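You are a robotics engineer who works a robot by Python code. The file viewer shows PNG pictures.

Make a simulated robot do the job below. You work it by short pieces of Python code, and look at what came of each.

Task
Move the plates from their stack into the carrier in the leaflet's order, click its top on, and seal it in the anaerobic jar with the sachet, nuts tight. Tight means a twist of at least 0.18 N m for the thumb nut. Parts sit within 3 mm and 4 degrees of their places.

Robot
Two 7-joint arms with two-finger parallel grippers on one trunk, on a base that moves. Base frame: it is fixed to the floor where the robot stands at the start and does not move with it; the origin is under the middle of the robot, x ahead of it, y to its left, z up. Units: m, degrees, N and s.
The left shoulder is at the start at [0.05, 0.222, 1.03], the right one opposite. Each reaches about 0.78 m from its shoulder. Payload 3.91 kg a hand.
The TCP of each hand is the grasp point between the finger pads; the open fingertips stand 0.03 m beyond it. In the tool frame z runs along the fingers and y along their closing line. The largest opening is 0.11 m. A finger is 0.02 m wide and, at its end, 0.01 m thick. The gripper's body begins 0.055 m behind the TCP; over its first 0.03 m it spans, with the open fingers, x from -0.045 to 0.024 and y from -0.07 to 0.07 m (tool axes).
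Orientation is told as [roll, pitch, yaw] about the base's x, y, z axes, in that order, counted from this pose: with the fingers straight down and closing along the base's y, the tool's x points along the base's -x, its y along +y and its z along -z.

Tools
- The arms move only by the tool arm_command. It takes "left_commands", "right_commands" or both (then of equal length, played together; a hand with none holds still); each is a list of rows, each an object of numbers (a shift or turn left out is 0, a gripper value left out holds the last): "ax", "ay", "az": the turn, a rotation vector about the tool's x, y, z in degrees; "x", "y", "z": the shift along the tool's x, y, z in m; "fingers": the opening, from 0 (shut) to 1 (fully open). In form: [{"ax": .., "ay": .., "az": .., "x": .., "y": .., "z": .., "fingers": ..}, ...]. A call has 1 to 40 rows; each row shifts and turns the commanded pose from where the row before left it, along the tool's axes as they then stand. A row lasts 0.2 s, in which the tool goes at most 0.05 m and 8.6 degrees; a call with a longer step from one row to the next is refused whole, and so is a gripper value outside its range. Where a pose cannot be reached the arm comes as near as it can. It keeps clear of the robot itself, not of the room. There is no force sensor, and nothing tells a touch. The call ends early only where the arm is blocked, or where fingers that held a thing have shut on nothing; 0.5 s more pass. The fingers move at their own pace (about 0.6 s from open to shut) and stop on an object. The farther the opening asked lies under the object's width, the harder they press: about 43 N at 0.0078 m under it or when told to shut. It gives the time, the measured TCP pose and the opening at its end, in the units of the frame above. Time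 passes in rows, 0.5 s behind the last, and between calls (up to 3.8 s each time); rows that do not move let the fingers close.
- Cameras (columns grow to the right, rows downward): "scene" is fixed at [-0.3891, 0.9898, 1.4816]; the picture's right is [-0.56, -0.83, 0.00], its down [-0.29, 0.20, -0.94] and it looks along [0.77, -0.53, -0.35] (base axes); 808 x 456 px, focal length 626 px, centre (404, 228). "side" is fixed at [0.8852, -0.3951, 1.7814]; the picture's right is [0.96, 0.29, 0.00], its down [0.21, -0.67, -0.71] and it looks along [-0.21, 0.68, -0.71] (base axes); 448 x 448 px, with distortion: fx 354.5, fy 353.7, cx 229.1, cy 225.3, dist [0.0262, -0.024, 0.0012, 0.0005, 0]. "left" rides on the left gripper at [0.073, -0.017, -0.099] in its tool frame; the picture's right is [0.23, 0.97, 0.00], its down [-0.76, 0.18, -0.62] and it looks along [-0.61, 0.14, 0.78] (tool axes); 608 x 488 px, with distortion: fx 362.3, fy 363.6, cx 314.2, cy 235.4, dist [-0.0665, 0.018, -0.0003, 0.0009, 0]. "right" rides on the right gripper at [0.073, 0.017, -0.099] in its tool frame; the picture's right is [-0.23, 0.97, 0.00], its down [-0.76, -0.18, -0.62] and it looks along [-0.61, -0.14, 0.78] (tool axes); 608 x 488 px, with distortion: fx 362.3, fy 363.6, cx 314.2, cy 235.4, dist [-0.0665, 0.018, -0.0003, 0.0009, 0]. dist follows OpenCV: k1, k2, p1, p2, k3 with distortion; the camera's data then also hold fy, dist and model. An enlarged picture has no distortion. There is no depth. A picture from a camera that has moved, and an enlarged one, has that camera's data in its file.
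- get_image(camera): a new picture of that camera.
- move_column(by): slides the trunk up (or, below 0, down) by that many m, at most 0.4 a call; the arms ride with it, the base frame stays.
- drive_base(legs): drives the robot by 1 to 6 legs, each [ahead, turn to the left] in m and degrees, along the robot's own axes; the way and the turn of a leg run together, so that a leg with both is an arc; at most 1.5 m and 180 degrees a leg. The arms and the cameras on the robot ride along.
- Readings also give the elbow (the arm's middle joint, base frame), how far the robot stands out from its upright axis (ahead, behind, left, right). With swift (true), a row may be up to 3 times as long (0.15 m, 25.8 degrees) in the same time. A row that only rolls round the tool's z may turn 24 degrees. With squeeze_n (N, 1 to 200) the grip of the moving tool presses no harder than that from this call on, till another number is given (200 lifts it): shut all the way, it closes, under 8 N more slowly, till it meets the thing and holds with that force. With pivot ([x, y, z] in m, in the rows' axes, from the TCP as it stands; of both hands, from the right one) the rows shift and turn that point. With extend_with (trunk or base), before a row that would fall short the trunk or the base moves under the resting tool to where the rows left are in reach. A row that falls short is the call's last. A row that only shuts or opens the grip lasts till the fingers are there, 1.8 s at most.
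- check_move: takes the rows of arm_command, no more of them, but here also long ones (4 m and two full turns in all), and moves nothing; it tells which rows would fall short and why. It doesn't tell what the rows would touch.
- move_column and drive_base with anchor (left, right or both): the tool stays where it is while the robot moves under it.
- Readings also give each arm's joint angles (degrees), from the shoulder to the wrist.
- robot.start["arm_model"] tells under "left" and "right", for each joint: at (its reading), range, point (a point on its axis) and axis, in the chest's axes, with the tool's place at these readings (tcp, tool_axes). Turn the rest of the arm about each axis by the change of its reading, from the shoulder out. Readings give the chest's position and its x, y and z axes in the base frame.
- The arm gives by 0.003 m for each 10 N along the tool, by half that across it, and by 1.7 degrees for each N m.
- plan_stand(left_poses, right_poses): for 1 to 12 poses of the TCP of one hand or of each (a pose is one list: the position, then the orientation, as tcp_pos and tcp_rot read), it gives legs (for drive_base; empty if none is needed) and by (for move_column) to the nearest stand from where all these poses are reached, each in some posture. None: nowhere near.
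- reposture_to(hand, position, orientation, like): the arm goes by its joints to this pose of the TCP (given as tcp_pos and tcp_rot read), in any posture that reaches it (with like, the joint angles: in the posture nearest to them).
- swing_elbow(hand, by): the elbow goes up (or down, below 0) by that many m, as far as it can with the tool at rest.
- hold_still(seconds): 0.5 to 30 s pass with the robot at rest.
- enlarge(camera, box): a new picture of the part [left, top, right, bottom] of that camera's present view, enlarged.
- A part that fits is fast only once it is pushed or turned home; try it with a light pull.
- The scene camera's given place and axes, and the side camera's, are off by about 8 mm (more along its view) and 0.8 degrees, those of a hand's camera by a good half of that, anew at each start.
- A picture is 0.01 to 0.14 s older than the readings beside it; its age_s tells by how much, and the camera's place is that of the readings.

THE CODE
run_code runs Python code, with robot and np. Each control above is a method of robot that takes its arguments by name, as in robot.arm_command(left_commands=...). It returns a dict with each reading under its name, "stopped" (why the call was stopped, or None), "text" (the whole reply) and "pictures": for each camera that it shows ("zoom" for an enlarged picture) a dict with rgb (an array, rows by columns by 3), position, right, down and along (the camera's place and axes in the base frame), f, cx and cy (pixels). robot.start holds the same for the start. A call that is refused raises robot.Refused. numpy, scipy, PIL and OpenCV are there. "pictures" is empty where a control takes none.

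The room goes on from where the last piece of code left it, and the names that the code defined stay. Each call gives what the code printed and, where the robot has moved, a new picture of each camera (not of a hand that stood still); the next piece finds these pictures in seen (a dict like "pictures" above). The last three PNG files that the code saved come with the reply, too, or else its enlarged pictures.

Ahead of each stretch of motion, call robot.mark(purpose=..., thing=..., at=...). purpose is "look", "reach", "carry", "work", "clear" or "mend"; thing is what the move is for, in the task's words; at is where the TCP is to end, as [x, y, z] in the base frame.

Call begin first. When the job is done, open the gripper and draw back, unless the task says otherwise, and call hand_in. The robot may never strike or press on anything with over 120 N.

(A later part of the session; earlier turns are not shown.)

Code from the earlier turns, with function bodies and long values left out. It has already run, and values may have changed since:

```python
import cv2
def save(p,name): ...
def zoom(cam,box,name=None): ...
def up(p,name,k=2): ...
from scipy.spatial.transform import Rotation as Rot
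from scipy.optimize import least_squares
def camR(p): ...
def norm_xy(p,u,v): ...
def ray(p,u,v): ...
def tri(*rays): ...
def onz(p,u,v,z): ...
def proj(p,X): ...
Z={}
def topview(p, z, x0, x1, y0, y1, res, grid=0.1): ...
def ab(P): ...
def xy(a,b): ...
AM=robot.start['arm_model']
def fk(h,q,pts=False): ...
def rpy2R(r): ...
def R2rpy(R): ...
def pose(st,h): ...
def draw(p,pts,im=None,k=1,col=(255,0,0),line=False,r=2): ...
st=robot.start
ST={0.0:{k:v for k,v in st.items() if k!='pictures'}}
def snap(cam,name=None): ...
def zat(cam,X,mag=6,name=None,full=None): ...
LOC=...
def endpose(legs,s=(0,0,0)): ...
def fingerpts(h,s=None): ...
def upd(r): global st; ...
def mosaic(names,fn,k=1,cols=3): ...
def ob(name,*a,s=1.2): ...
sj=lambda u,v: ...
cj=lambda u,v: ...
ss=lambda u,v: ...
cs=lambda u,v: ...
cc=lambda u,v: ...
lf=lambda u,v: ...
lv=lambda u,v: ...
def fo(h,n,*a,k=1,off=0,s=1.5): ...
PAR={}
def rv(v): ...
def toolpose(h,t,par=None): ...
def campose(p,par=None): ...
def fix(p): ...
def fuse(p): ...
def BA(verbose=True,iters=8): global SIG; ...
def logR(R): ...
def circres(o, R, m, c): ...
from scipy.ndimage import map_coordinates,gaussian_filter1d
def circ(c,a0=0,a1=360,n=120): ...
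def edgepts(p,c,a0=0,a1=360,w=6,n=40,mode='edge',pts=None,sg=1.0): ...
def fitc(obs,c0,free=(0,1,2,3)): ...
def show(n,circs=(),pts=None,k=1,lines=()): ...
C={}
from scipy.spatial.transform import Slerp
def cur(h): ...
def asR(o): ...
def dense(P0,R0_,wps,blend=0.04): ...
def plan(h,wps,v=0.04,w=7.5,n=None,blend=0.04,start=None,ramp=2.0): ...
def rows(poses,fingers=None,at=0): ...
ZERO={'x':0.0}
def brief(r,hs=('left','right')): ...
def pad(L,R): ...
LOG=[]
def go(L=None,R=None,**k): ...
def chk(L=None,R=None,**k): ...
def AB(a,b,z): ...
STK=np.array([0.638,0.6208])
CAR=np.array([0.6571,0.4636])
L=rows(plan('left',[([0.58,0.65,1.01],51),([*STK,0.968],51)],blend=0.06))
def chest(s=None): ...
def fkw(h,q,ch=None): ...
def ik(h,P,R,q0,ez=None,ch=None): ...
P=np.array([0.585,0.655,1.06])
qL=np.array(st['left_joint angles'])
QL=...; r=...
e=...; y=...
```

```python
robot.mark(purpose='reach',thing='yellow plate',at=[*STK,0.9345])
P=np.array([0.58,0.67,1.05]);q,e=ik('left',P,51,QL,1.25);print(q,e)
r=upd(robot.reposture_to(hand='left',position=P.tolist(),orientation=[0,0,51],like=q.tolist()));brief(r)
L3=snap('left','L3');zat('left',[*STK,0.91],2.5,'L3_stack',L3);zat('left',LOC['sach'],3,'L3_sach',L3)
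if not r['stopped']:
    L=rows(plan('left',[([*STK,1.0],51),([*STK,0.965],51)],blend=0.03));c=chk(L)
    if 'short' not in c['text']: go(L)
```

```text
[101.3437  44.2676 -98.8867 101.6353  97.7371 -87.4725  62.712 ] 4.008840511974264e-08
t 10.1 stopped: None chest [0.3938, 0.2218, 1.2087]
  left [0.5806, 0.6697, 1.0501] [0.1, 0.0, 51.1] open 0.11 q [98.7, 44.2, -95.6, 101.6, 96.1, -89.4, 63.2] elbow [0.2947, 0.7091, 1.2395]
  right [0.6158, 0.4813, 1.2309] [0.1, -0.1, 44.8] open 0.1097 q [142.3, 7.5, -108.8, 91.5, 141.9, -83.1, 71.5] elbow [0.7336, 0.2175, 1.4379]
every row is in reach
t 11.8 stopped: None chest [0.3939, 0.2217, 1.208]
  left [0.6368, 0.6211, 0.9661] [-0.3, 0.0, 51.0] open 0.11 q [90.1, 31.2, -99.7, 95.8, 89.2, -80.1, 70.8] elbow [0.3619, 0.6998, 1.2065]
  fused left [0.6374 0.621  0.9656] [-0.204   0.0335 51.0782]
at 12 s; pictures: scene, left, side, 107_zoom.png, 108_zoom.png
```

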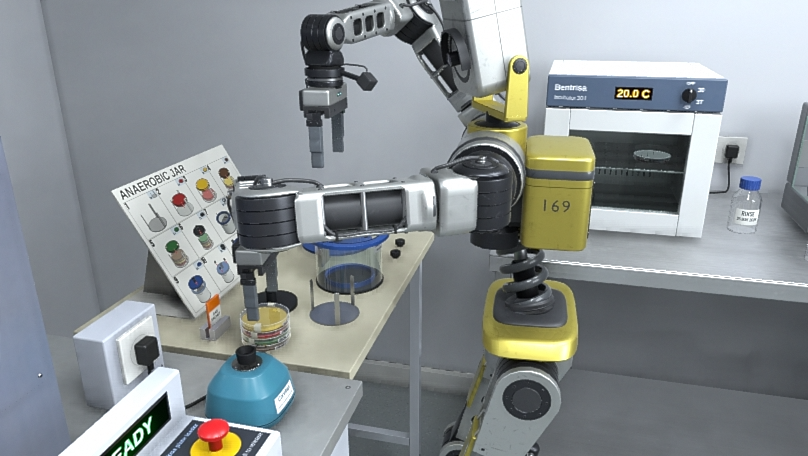

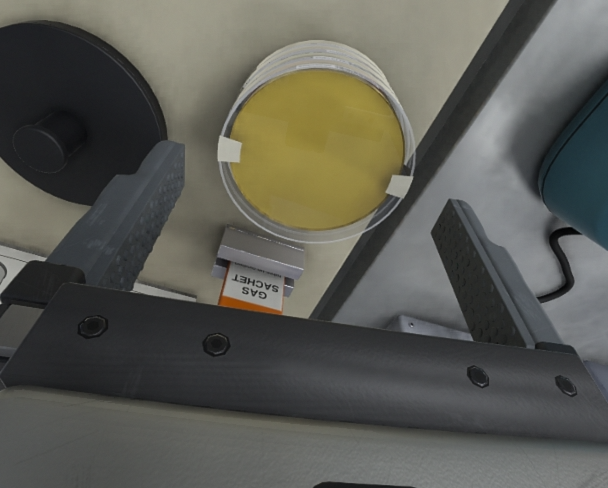

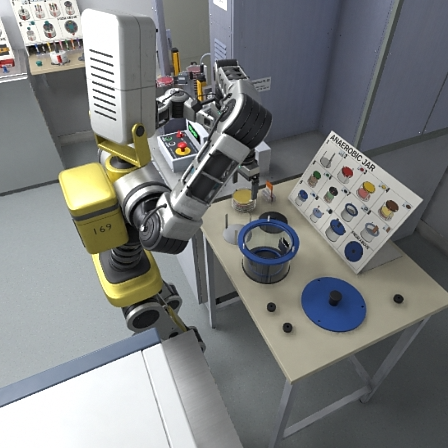

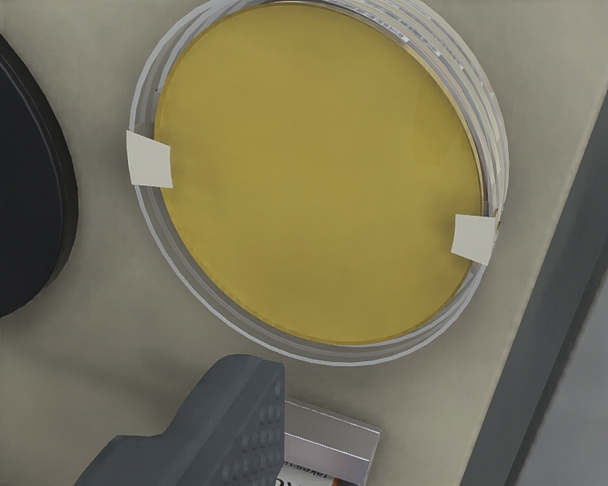

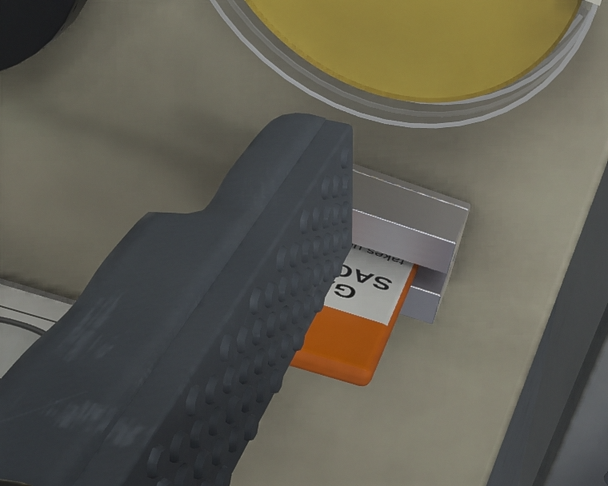

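```python
L4=snap('left','L4');zat('left',[*STK,0.914],2.2,'L4_stack',L4);zat('left',[0.716,0.69,0.895],4,'L4_sach',L4)
zat('scene',[*STK,0.925],6,'scene4');zat('side',[*STK,0.925],6,'side4')
PT=lambda *n:np.array([PAR[('P',k)] for k in n])
def fpts(h,t=None):
    t=t or st['t'];P,R=toolpose(h,t);g=PAR['fing'];o=ST[t][h+'_opening']/2+g[1]
    return np.array([[x*g[0],sg*o,g[2]] for x in (-1,1) for sg in (-1,1)])@R.T+P
pts=np.r_[PT('tp1','tp2','tp3','tp4','ho1','ho2'),fpts('left')]
mosaic([show('L4_stack',[C['yel']],pts,1.5),show('L4_sach',[],pts,1.5)],'a.png')
mosaic([show('scene4',[C['yel']],pts),show('side4',[],pts,2)],'b.png')
```

```text
at 12 s; pictures: a.png, b.png
```

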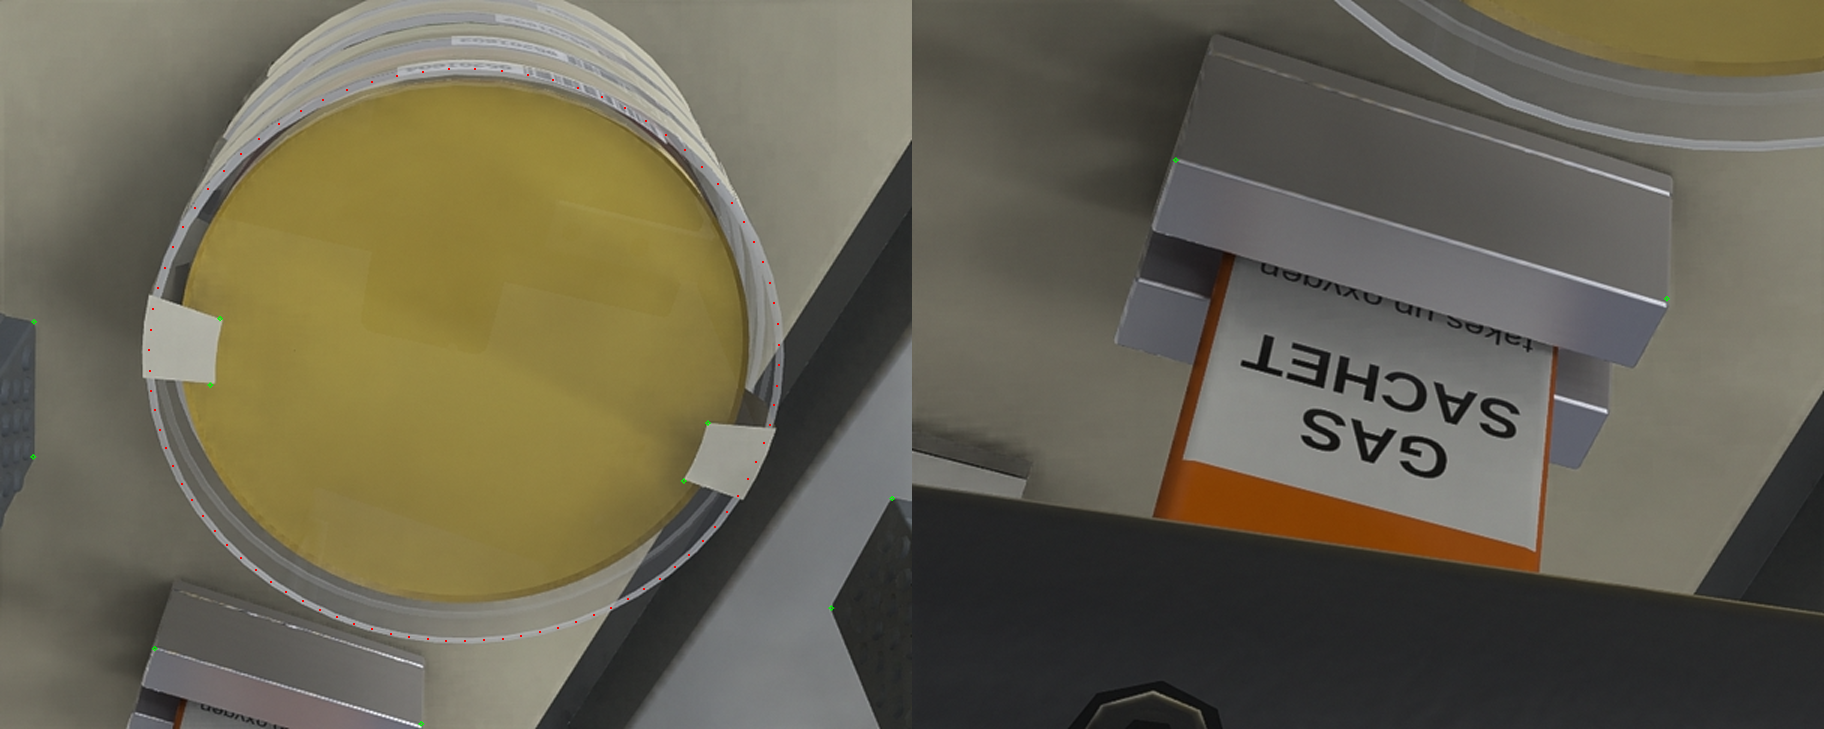

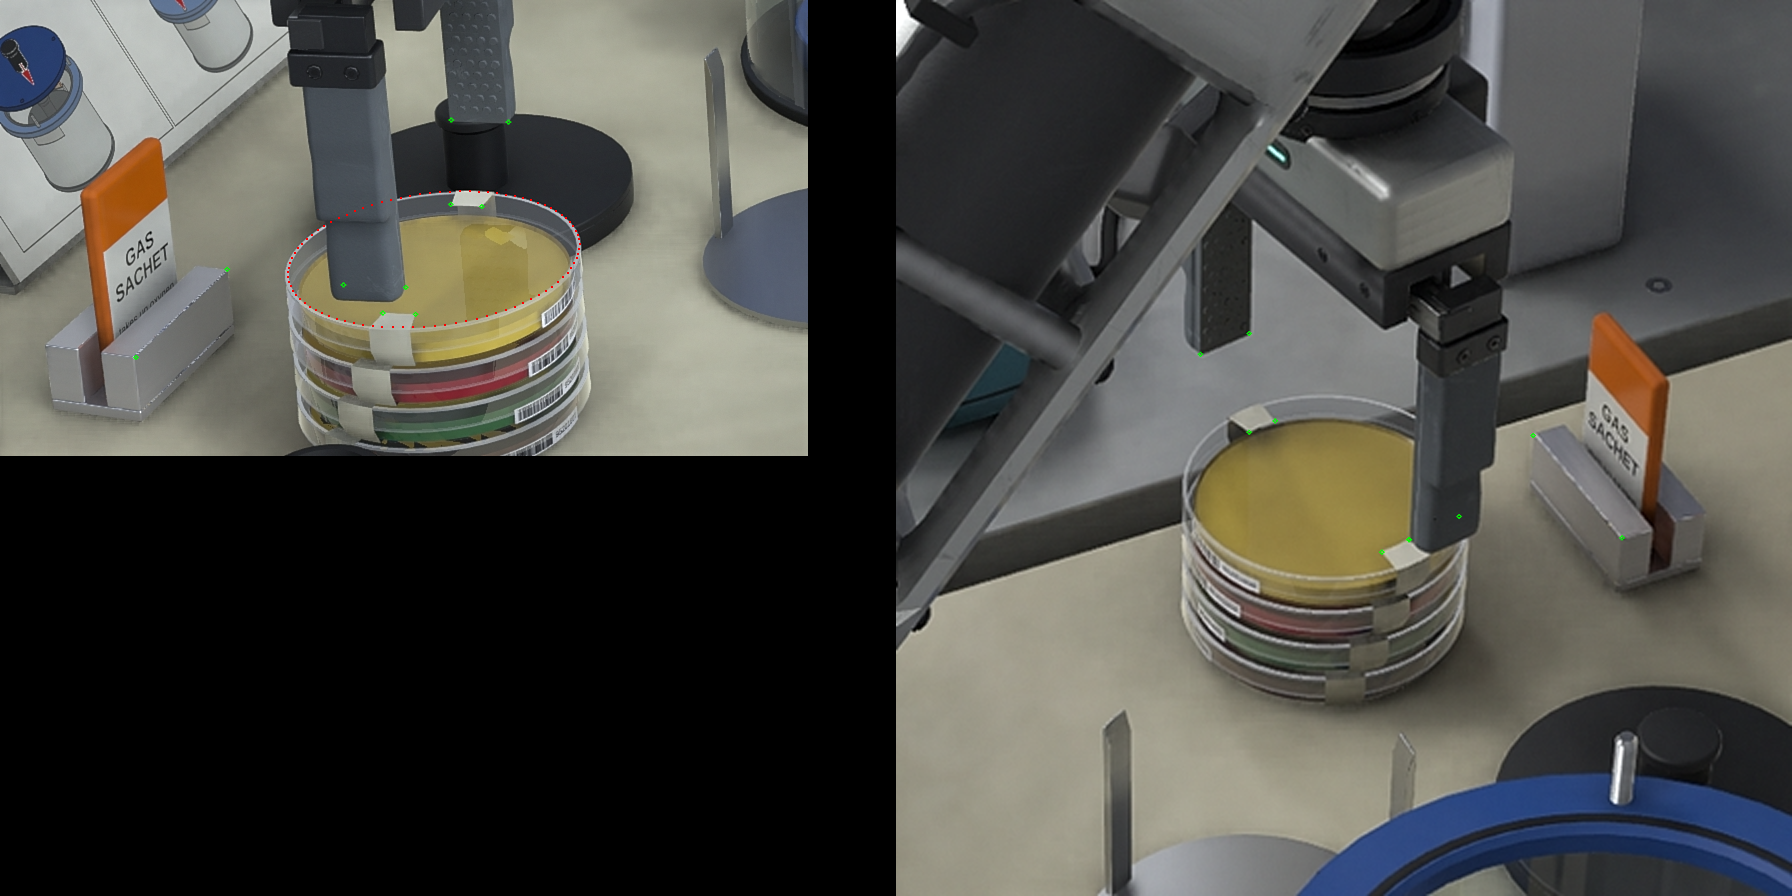

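```python
k=1.5
ob('tp1',('L4_stack',707/k,424/k),('L3_stack',457,214));ob('tp2',('L4_stack',685/k,481/k),('L3_stack',451,252))
ob('tp3',('L4_stack',222/k,320/k),('L3_stack',170,147));ob('tp4',('L4_stack',214/k,384/k),('L3_stack',173,188))
ob('ho1',('L4_sach',(1176-912)/k,160/k),s=2.5);ob('ho2',('L4_sach',(1667-912)/k,304/k),s=2.5)
fo('left','scene4',(-1,-1,450,121),(1,-1,508,123));fo('left','side4',(1,1,1201,354),(-1,1,1250,334),k=2,off=896)
BA(False);print(PT('tp1','tp2','tp3','tp4').mean(0),PAR['fing'],cur('left')[0])
robot.mark(purpose='reach',thing='yellow plate',at=[*STK,0.9345])
zg=PT('tp1','tp2','tp3','tp4').mean(0)[2]-0.0105+PAR['fing'][2];print(zg)
L=rows(plan('left',[([*STK,zg],51)],v=0.02))+[ZERO,{'fingers':0.0}]
r=go(L,squeeze_n=15)
L5=snap('left','L5');zat('left',[*STK,0.914],1.8,'L5_stack',L5);zat('scene',[*STK,0.915],6,'scene5')
mosaic([show('L5_stack',[C['yel']],fpts('left'),1.5),show('scene5',[],fpts('left'))],'a.png')
```

```text
chi2 111.1 dof 185 bad [(('ho2', 'scene0_sach'), np.float64(2.8))]
[0.6382 0.6208 0.9162] [0.0096 0.0009 0.029 ] [0.6375 0.6209 0.9657]
0.9346938812582692
t 14.7 stopped: None chest [0.3938, 0.2217, 1.208]
  left [0.638, 0.6201, 0.9336] [-0.2, 0.1, 50.6] open 0.0909 q [86.5, 30.3, -101.0, 94.3, 86.1, -77.3, 70.4] elbow [0.365, 0.6974, 1.1895]
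  fused left [0.638  0.6202 0.9343] [-0.2495  0.0675 50.6614]
at 15 s; pictures: scene, left, side, a.png
```

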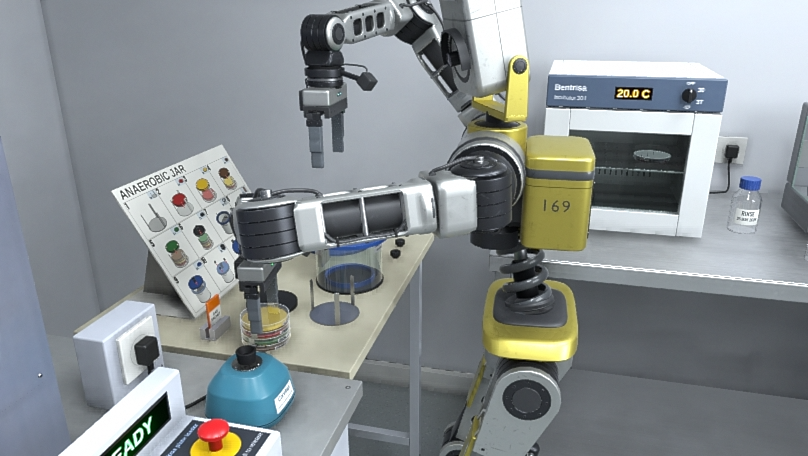

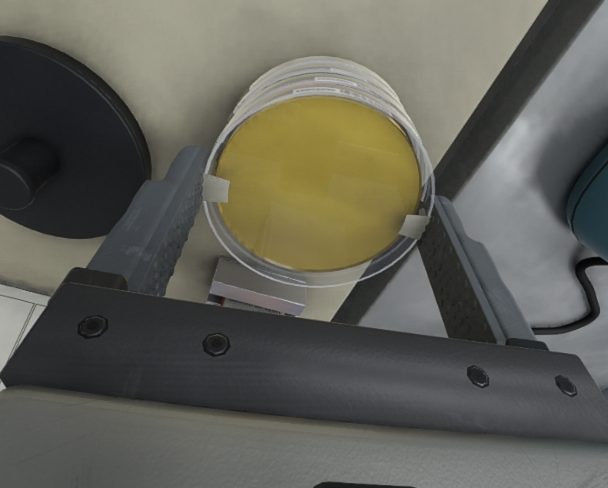

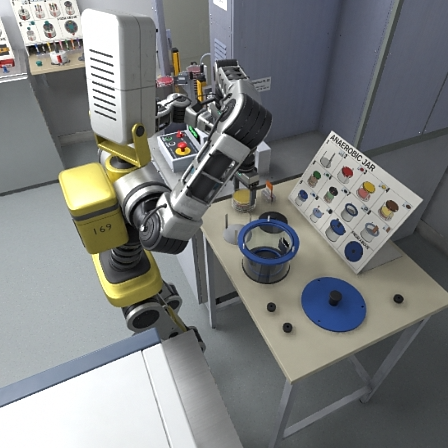

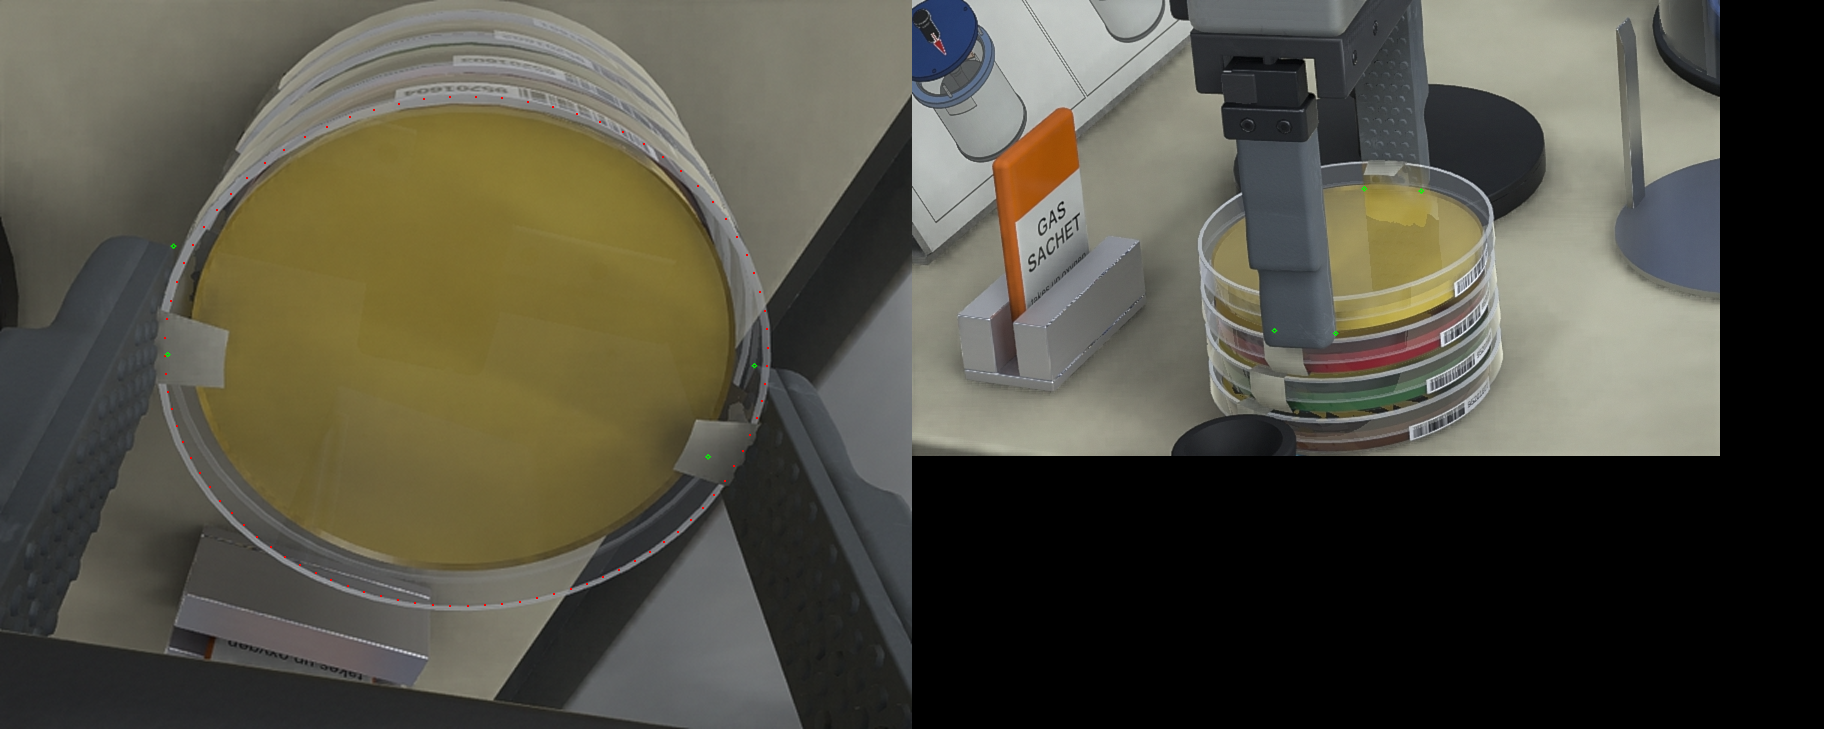

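```python
q=fix('scene0_stack');q2=fix('side0_stack')
for nm,z,(u,v),(u2,v2) in(('y',0.916,(710,468),(536,467)),('r',0.902,(670,543),(513,512)),('g',0.888,(638,618),(491,551)),('b',0.874,(605,683),(467,587))):
    a=onz(q,u/2,v/2,z);b=onz(q2,u2/2,v2/2,z);print(nm,np.degrees(np.arctan2(*(a-b)[1::-1]))-90,(a+b)/2,np.linalg.norm(a-b))
WAIT=AB(0.80,0.27,1.06)
robot.mark(purpose='carry',thing='yellow plate',at=WAIT.tolist())
P,_=cur('left')
L=rows(plan('left',[([*P[:2],1.05],None),(WAIT,45)],v=0.035,blend=0.08));c=chk(L)
if 'short' not in c['text']: go(L)
R=rows(plan('right',[([*STK,1.04],42),([*STK,0.9207],42)],blend=0.07));c=chk(None,R)
R=rows(plan('right',[([*STK,1.04],28),([*STK,0.892],28)],blend=0.07));c=chk(None,R)
```

```text
y 51.39978015590475 [0.638  0.6207 0.916 ] 0.09108677084363001
r 41.089125225070376 [0.6384 0.6199 0.902 ] 0.09181135733839271
g 32.617320617979175 [0.6381 0.62   0.888 ] 0.09270532028223824
b 22.82956021716133 [0.6386 0.6202 0.874 ] 0.0924414095590907
every row is in reach
t 16.2 stopped: stopped in row 5 (left hand): the held thing left the tool; the commanded pose is now the measured one chest [0.3939, 0.2217, 1.2083]
  left [0.6051, 0.6363, 1.0414] [-0.1, -0.3, 50.2] open 0.0792 q [97.3, 38.6, -95.1, 102.1, 95.2, -88.1, 68.3] elbow [0.324, 0.7065, 1.2384]
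  fused left [0.6054 0.6362 1.0413] [-0.0803 -0.268  50.1302]
right hand would fall short: row 4, 5, 6, 7, 8, 9, 10, 11 (row 4: the arm would meet the other arm; short by 0.016 m and 0.0 degrees; no clear posture reaches the last pose from here; it does with the base 0.1 m ahead and 0.0 to the left and the trunk moved by -0.15; it does with the tool turned by [22.0, 20.0, 0.0] degrees about the base axes; with extend_with the robot looks for a place from which the rows are in reach)
right hand would fall short: row 4, 5, 6, 7, 8, 9 (row 4: the arm would meet the other arm; short by 0.017 m and 1.0 degrees; no clear posture reaches the last pose from here; it does with the base 0.1 m ahead and 0.0 to the left; it does with the tool turned by [9.0, 29.0, 0.0] degrees about the base axes; with extend_with the robot looks for a place from which the rows are in reach)
at 18 s; pictures: scene, left, side
```

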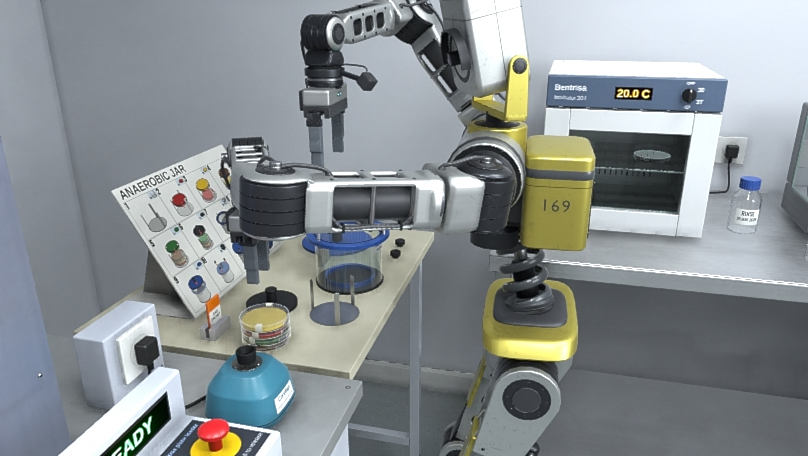

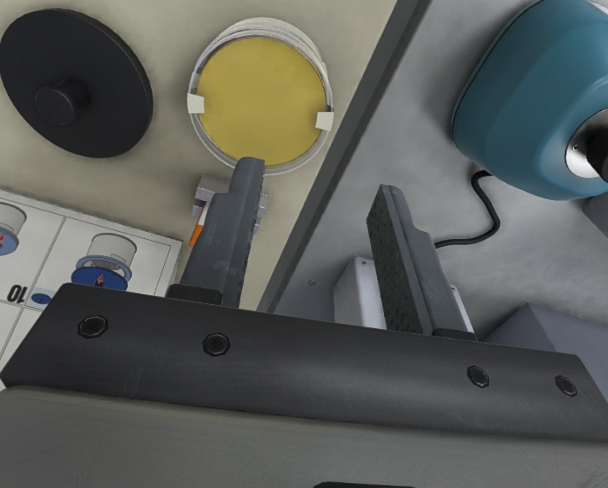

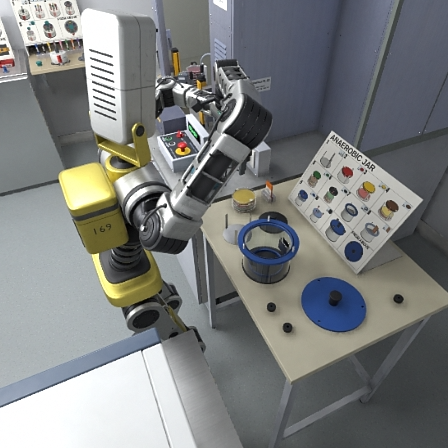

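```python
print(LOG[-1][4]);print(LOG[-2][4]);print(LOG[-1][0][:6])
L6=snap('left','L6');zat('left',[*STK,0.91],2.6,'L6_stack',L6);zat('scene',LOC['stack'],6,'scene6');zat('side',LOC['stack'],6,'side6')
print(L6['position'],Z[f"left@{st['t']}"]['position'])
pts=PT('tp1','tp2','tp3','tp4')
mosaic([show('scene6',[],pts,2)],'a.png')
mosaic([show('L6_stack',[C['yel']],pts,1.5),show('side6',[],pts,2)],'b.png')
```

```text
t: 16.2
left_tcp_pos: [0.6051, 0.6363, 1.0414]
left_tcp_rot: [-0.1, -0.3, 50.2]
left_opening: 0.0792
left_joint angles: [97.3, 38.6, -95.1, 102.1, 95.2, -88.1, 68.3]
left_elbow: [0.324, 0.7065, 1.2384]
right_tcp_pos: [0.616, 0.4812, 1.2309]
right_tcp_rot: [0.0, 0.0, 44.8]
right_opening: 0.1097
right_joint angles: [142.2, 7.5, -108.7, 91.4, 141.8, -83.2, 71.6]
right_elbow: [0.7332, 0.2208, 1.4403]
left joints allow a turn about the tool's z of: [240.0, -100.0]
trunk travel left (down, up): [-0.45, 0.032]
robot x, y, heading: [0.393, 0.2181, 44.7]
stands out: [0.488, 0.293, 0.454, 0.302]
chest position: [0.3939, 0.2217, 1.2083]
chest axes: [[0.7087, 0.7055, 0.0], [-0.7055, 0.7087, 0.0001], [0.0001, -0.0001, 1.0]]
stopped in row 5 (left hand): the held thing left the tool; the commanded pose is now the measured one
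t: 14.7
left_tcp_pos: [0.638, 0.6201, 0.9336]
left_tcp_rot: [-0.2, 0.1, 50.6]
left_opening: 0.0909
left_joint angles: [86.5, 30.3, -101.0, 94.3, 86.1, -77.3, 70.4]
left_elbow: [0.365, 0.6974, 1.1895]
right_tcp_pos: [0.6158, 0.4812, 1.2309]
right_tcp_rot: [0.0, 0.0, 44.8]
right_opening: 0.1097
right_joint angles: [142.3, 7.5, -108.8, 91.4, 141.9, -83.2, 71.5]
right_elbow: [0.7332, 0.2208, 1.4403]
left joints allow a turn about the tool's z of: [240.0, -100.0]
trunk travel left (down, up): [-0.45, 0.032]
robot x, y, heading: [0.393, 0.2181, 44.7]
stands out: [0.5, 0.293, 0.421, 0.302]
chest position: [0.3938, 0.2217, 1.208]
chest axes: [[0.7087, 0.7055, 0.0], [-0.7055, 0.7087, 0.0], [0.0, 0.0, 1.0]]
[{'x': 1e-05, 'y': -3.6e-05, 'z': -0.008374, 'ax': 0.0, 'ay': 0.0, 'az': 0.0}, {'x': 3e-05, 'y': -0.000109, 'z': -0.025121, 'ax': 0.0, 'ay': 0.0, 'az': 0.0}, {'x': 0.000824, 'y': 0.003525, 'z': -0.03319, 'ax': 0.0, 'ay': 0.0, 'az': 0.0}, {'x': 0.003314, 'y': 0.015207, 'z': -0.029273, 'ax': 0.0, 'ay': 0.0, 'az': 0.0}, {'x': 0.005904, 'y': 0.02743, 'z': -0.017635, 'ax': -0.039299, 'ay': -0.008576, 'az': 0.88058}, {'x': 0.007383, 'y': 0.032057, 'z': -0.00565, 'ax': -0.042755, 'ay': -0.009331, 'az': 0.95802}]
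[0.5715 0.5687 1.1401] [0.5716 0.5687 1.1397]
at 21 s; pictures: a.png, b.png
```

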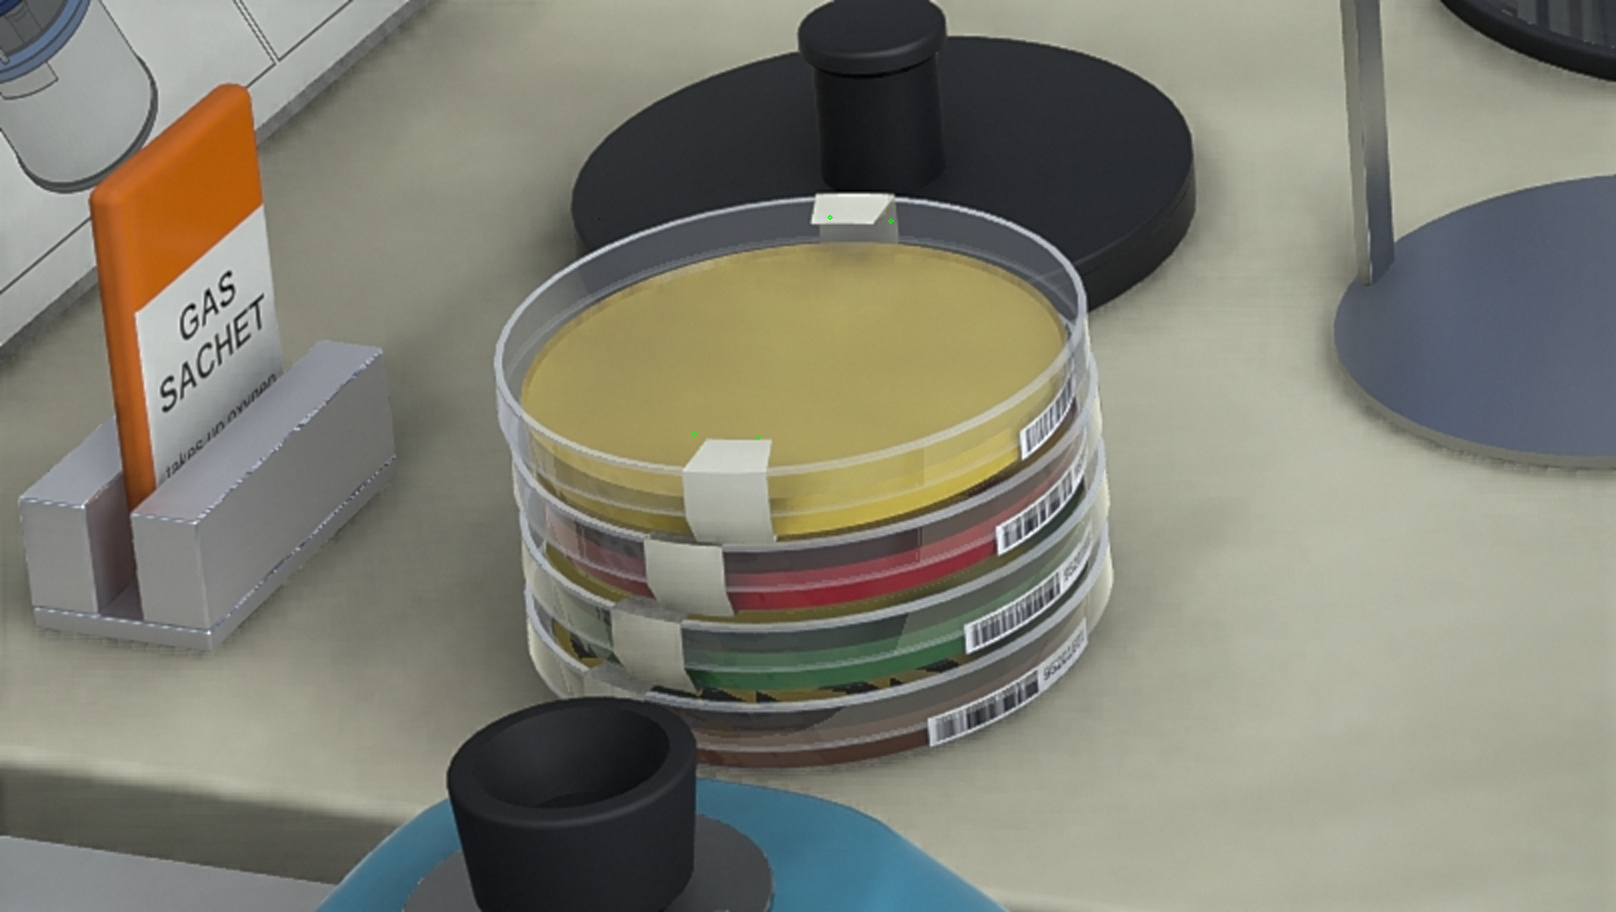

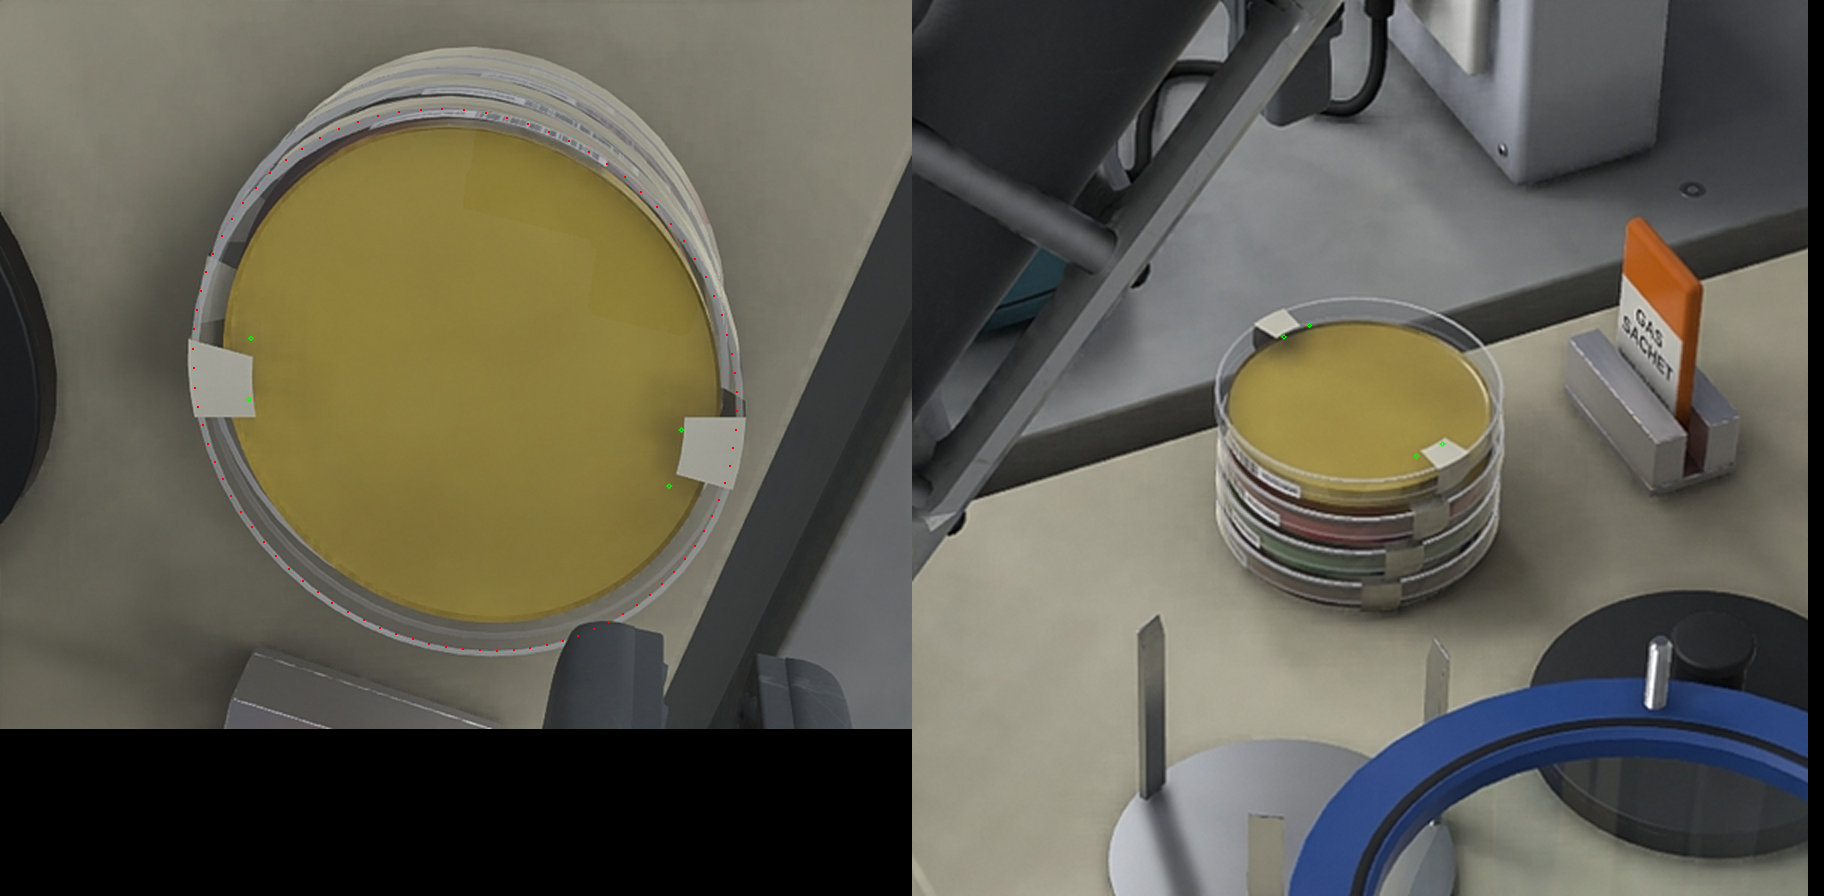

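```python
q=fix('L6_stack');X=np.array([onz(q,u/1.5,v/1.5,0.9162) for u,v in((252,356),(255,416),(684,418),(676,474))]);print(X.mean(0))
q=fix('scene6');X2=np.array([onz(q,u/2,v/2,0.9162) for u,v in((872,223),(811,223),(772,440),(707,439))]);print(X2.mean(0))
c=(X.mean(0)+X2.mean(0))/2;d=X[2:].mean(0)-X[:2].mean(0);yaw=np.degrees(np.arctan2(d[1],d[0]))-90;print(c,yaw)
robot.mark(purpose='mend',thing='yellow plate',at=[c[0],c[1],0.9335])
L=rows(plan('left',[([*c[:2],1.0],yaw),([*c[:2],0.965],yaw)],v=0.025,blend=0.025),fingers=1)
r=go(L,squeeze_n=30)
if r['left_opening']>0.108 and not r['stopped']:
    L=rows(plan('left',[([*c[:2],0.9335],yaw)],v=0.02))+[ZERO,{'fingers':0.0}]
    r=go(L,squeeze_n=30)
L7=snap('left','L7');zat('left',[*STK,0.914],1.8,'L7_stack',L7);zat('scene',[*STK,0.915],6,'scene7')
mosaic([show('L7_stack',[C['yel']],fpts('left'),1.5),show('scene7',[],fpts('left'))],'a.png')
```

```text
[0.638  0.6213 0.9162]
[0.6373 0.6217 0.9162]
[0.6377 0.6215 0.9162] 55.035988037031785
t 22.7 stopped: None chest [0.3938, 0.2217, 1.2083]
  left [0.6379, 0.6231, 0.9651] [0.1, 0.0, 54.9] open 0.1102 q [88.8, 31.3, -98.4, 95.7, 87.9, -81.3, 74.7] elbow [0.3631, 0.6976, 1.1997]
  fused left [0.6374 0.6231 0.9653] [ 0.1283 -0.0592 54.9333]
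t 24.7 stopped: None chest [0.3944, 0.2215, 1.2097]
  left [0.6371, 0.6211, 0.9319] [0.1, -0.1, 54.9] open 0.0908 q [85.8, 30.3, -100.8, 94.2, 85.2, -77.5, 74.9] elbow [0.3686, 0.6951, 1.1847]
  fused left [0.6371 0.621  0.9317] [ 0.1194 -0.1152 54.9815]
at 25 s; pictures: scene, left, side, a.png
```

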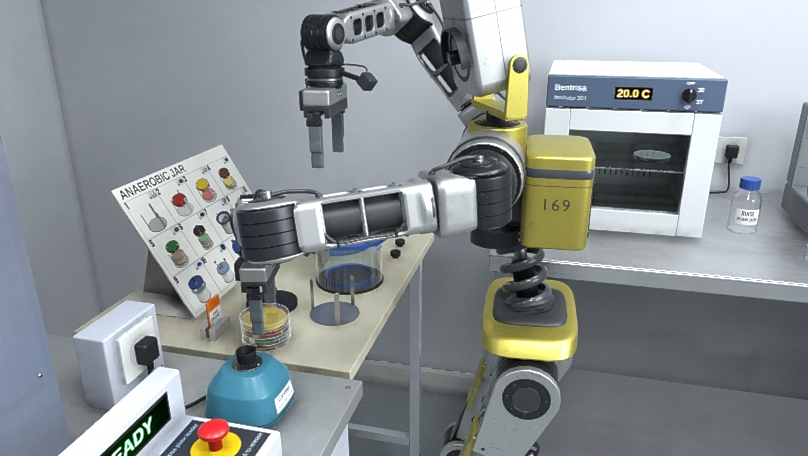

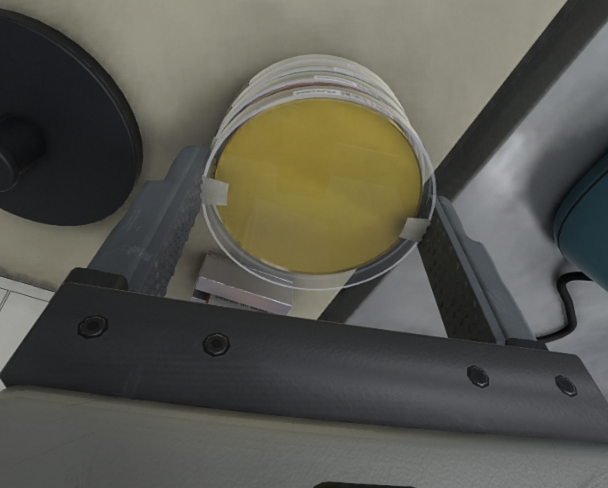

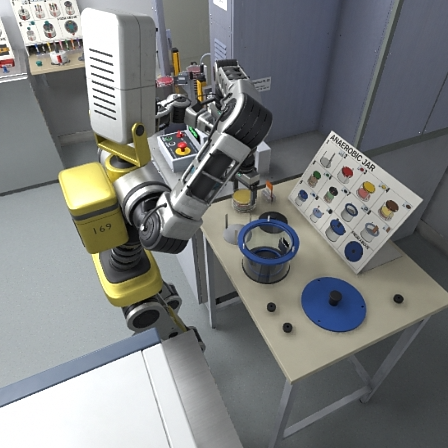

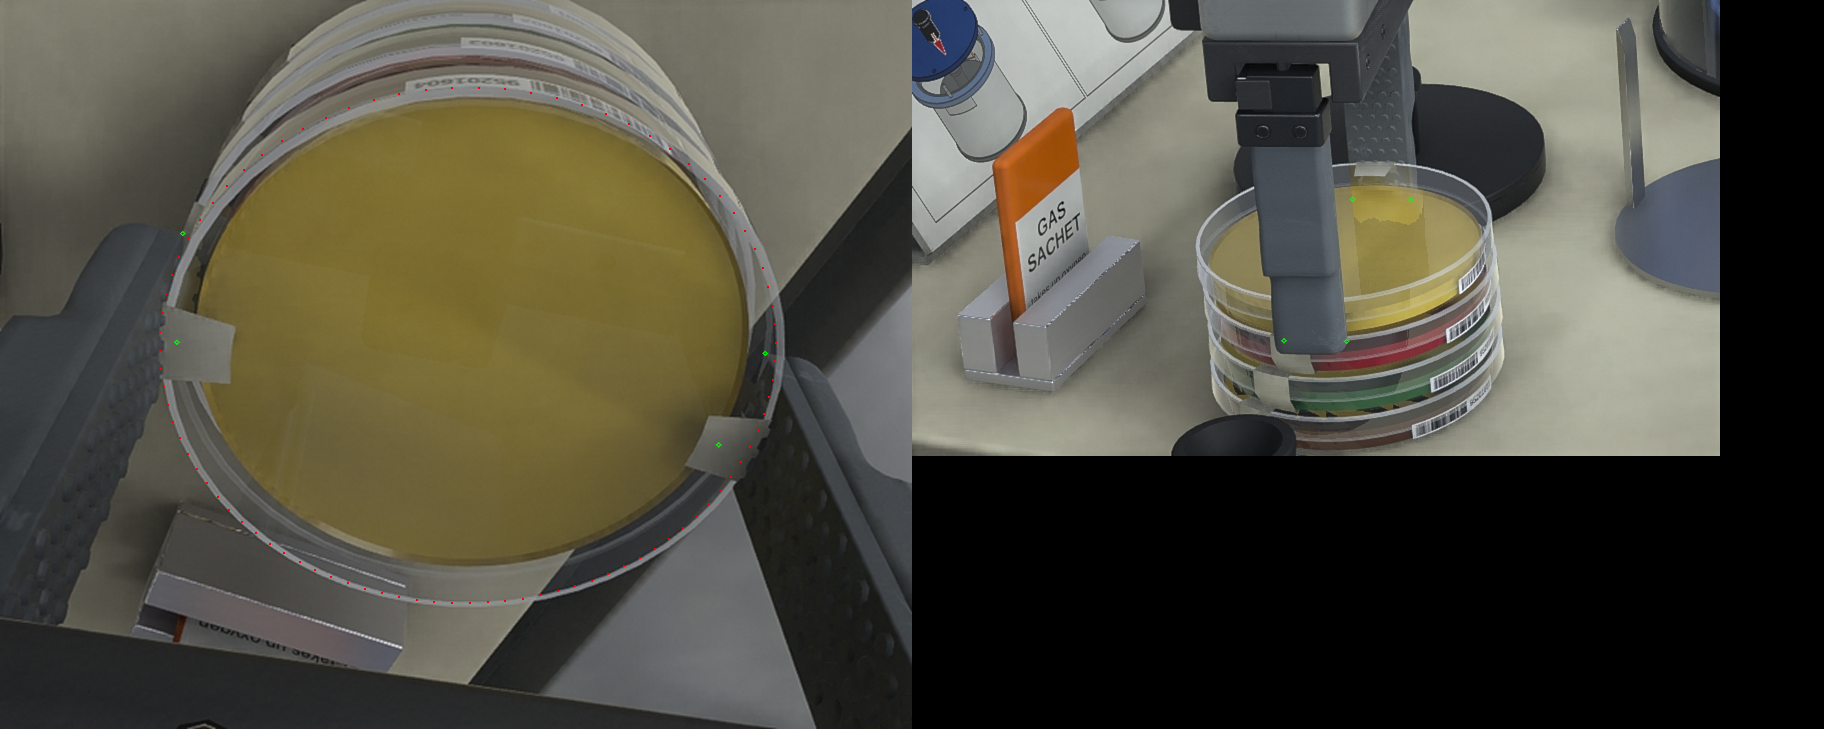

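```python
r=go([{'z':-0.001},{'z':-0.002},{'z':-0.003},{'z':-0.002}])
L8=snap('left','L8');Z['L8_stack']=zat('left',np.r_[STK,0.922],1.8,None,L8);zat('scene',[*STK,0.915],6,'scene8')
mosaic([show('L8_stack',[C['yel']+[0,0,0.008,0]],fpts('left'),1.5),show('scene8',[],fpts('left'))],'a.png')
```

```text
t 25.8 stopped: None chest [0.3944, 0.2216, 1.2097]
  left [0.6363, 0.6215, 0.9406] [0.1, -0.1, 54.9] open 0.0908 q [86.6, 30.7, -100.2, 94.9, 85.8, -78.4, 74.9] elbow [0.3643, 0.6986, 1.1914]
  fused left [0.6365 0.6211 0.9408] [ 0.1219 -0.1182 54.9169]
at 26 s; pictures: scene, left, side, a.png
```

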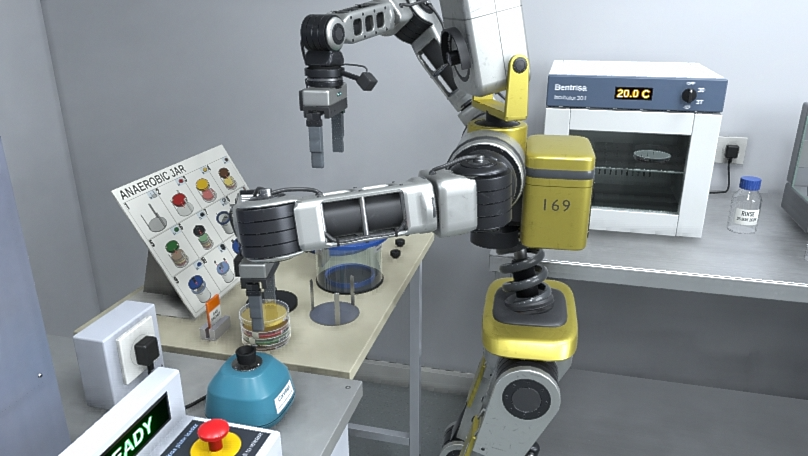

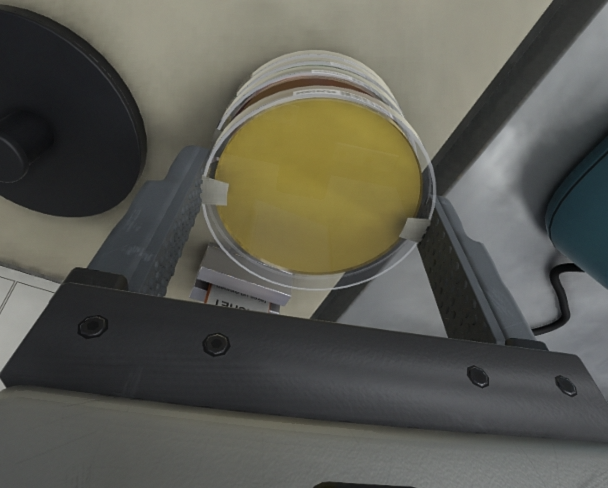

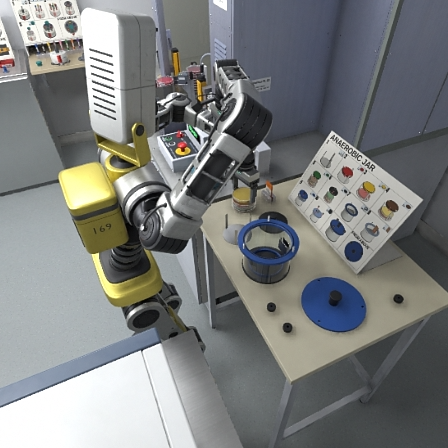

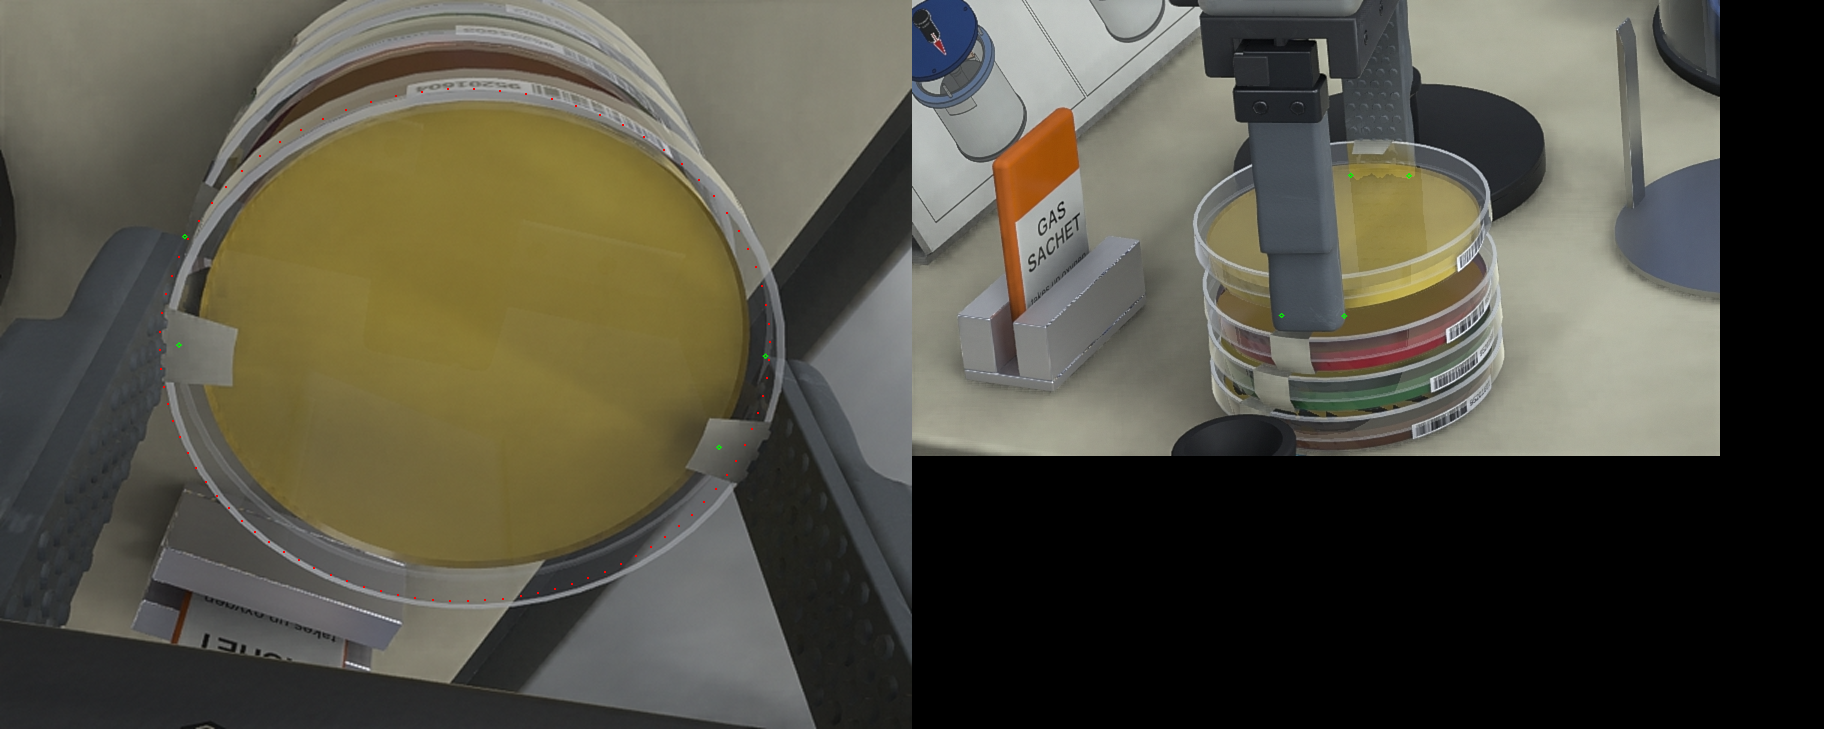

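```python
def slip(p,q,boxes):
    out=[]
    for l,t,r_,b in boxes:
        A=cv2.resize(p['rgb'][t:b,l:r_],None,fx=4,fy=4,interpolation=cv2.INTER_CUBIC);B=cv2.resize(q['rgb'][t-8:b+8,l-8:r_+8],None,fx=4,fy=4,interpolation=cv2.INTER_CUBIC)
        m=cv2.matchTemplate(B,A,cv2.TM_CCOEFF_NORMED);_,v,_,loc=cv2.minMaxLoc(m);out.append([loc[0]/4-8,loc[1]/4-8,round(v,2)])
    return np.array(out)
BL=[(200,175,235,212),(395,212,432,246)]
print(slip(L7,L8,BL))
robot.mark(purpose='carry',thing='yellow plate',at=WAIT.tolist())
P,_=cur('left')
r=go(rows(plan('left',[([*P[:2],0.975],None)],v=0.014)))
s=slip(L8,snap('left'),BL);print(s)
if not r['stopped'] and np.abs(s[:,:2]).max()<=0.5:
    WAIT=AB(0.78,0.26,1.04)
    r=go(rows(plan('left',[([*P[:2],1.04],None),(WAIT,45)],v=0.025,blend=0.06,ramp=3)))
    print(slip(L8,snap('left'),BL))
    R=rows(plan('right',[([*STK,1.04],44),([*STK,0.9187],44)],blend=0.07));c=chk(None,R)
    R=rows(plan('right',[([*STK,1.04],24),([*STK,0.891],24)],blend=0.07));c=chk(None,R)
```

```text
[[0.   0.   0.96]
 [0.   0.   0.95]]
t 27.1 stopped: None chest [0.3944, 0.2216, 1.2097]
  left [0.6373, 0.6212, 0.9755] [0.1, -0.1, 54.9] open 0.0908 q [89.6, 31.4, -97.7, 96.2, 88.7, -82.2, 75.0] elbow [0.3618, 0.6991, 1.2059]
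  fused left [0.6363 0.621  0.9757] [ 0.0904 -0.1073 54.9682]
[[ 0.    0.    0.99]
 [ 0.   -0.25  0.94]]
t 30.5 stopped: None chest [0.3936, 0.2226, 1.2075]
  left [0.4114, 0.7126, 1.0391] [0.2, 0.1, 45.2] open 0.0908 q [97.8, 78.3, -94.3, 119.6, 93.0, -92.2, 41.7] elbow [0.1276, 0.6752, 1.2168]
  fused left [0.4115 0.7126 1.0397] [ 0.1445  0.0294 45.3008]
[[0.   0.   0.97]
 [0.   0.   0.97]]
every row is in reach
every row is in reach
at 31 s; pictures: scene, left, side
```

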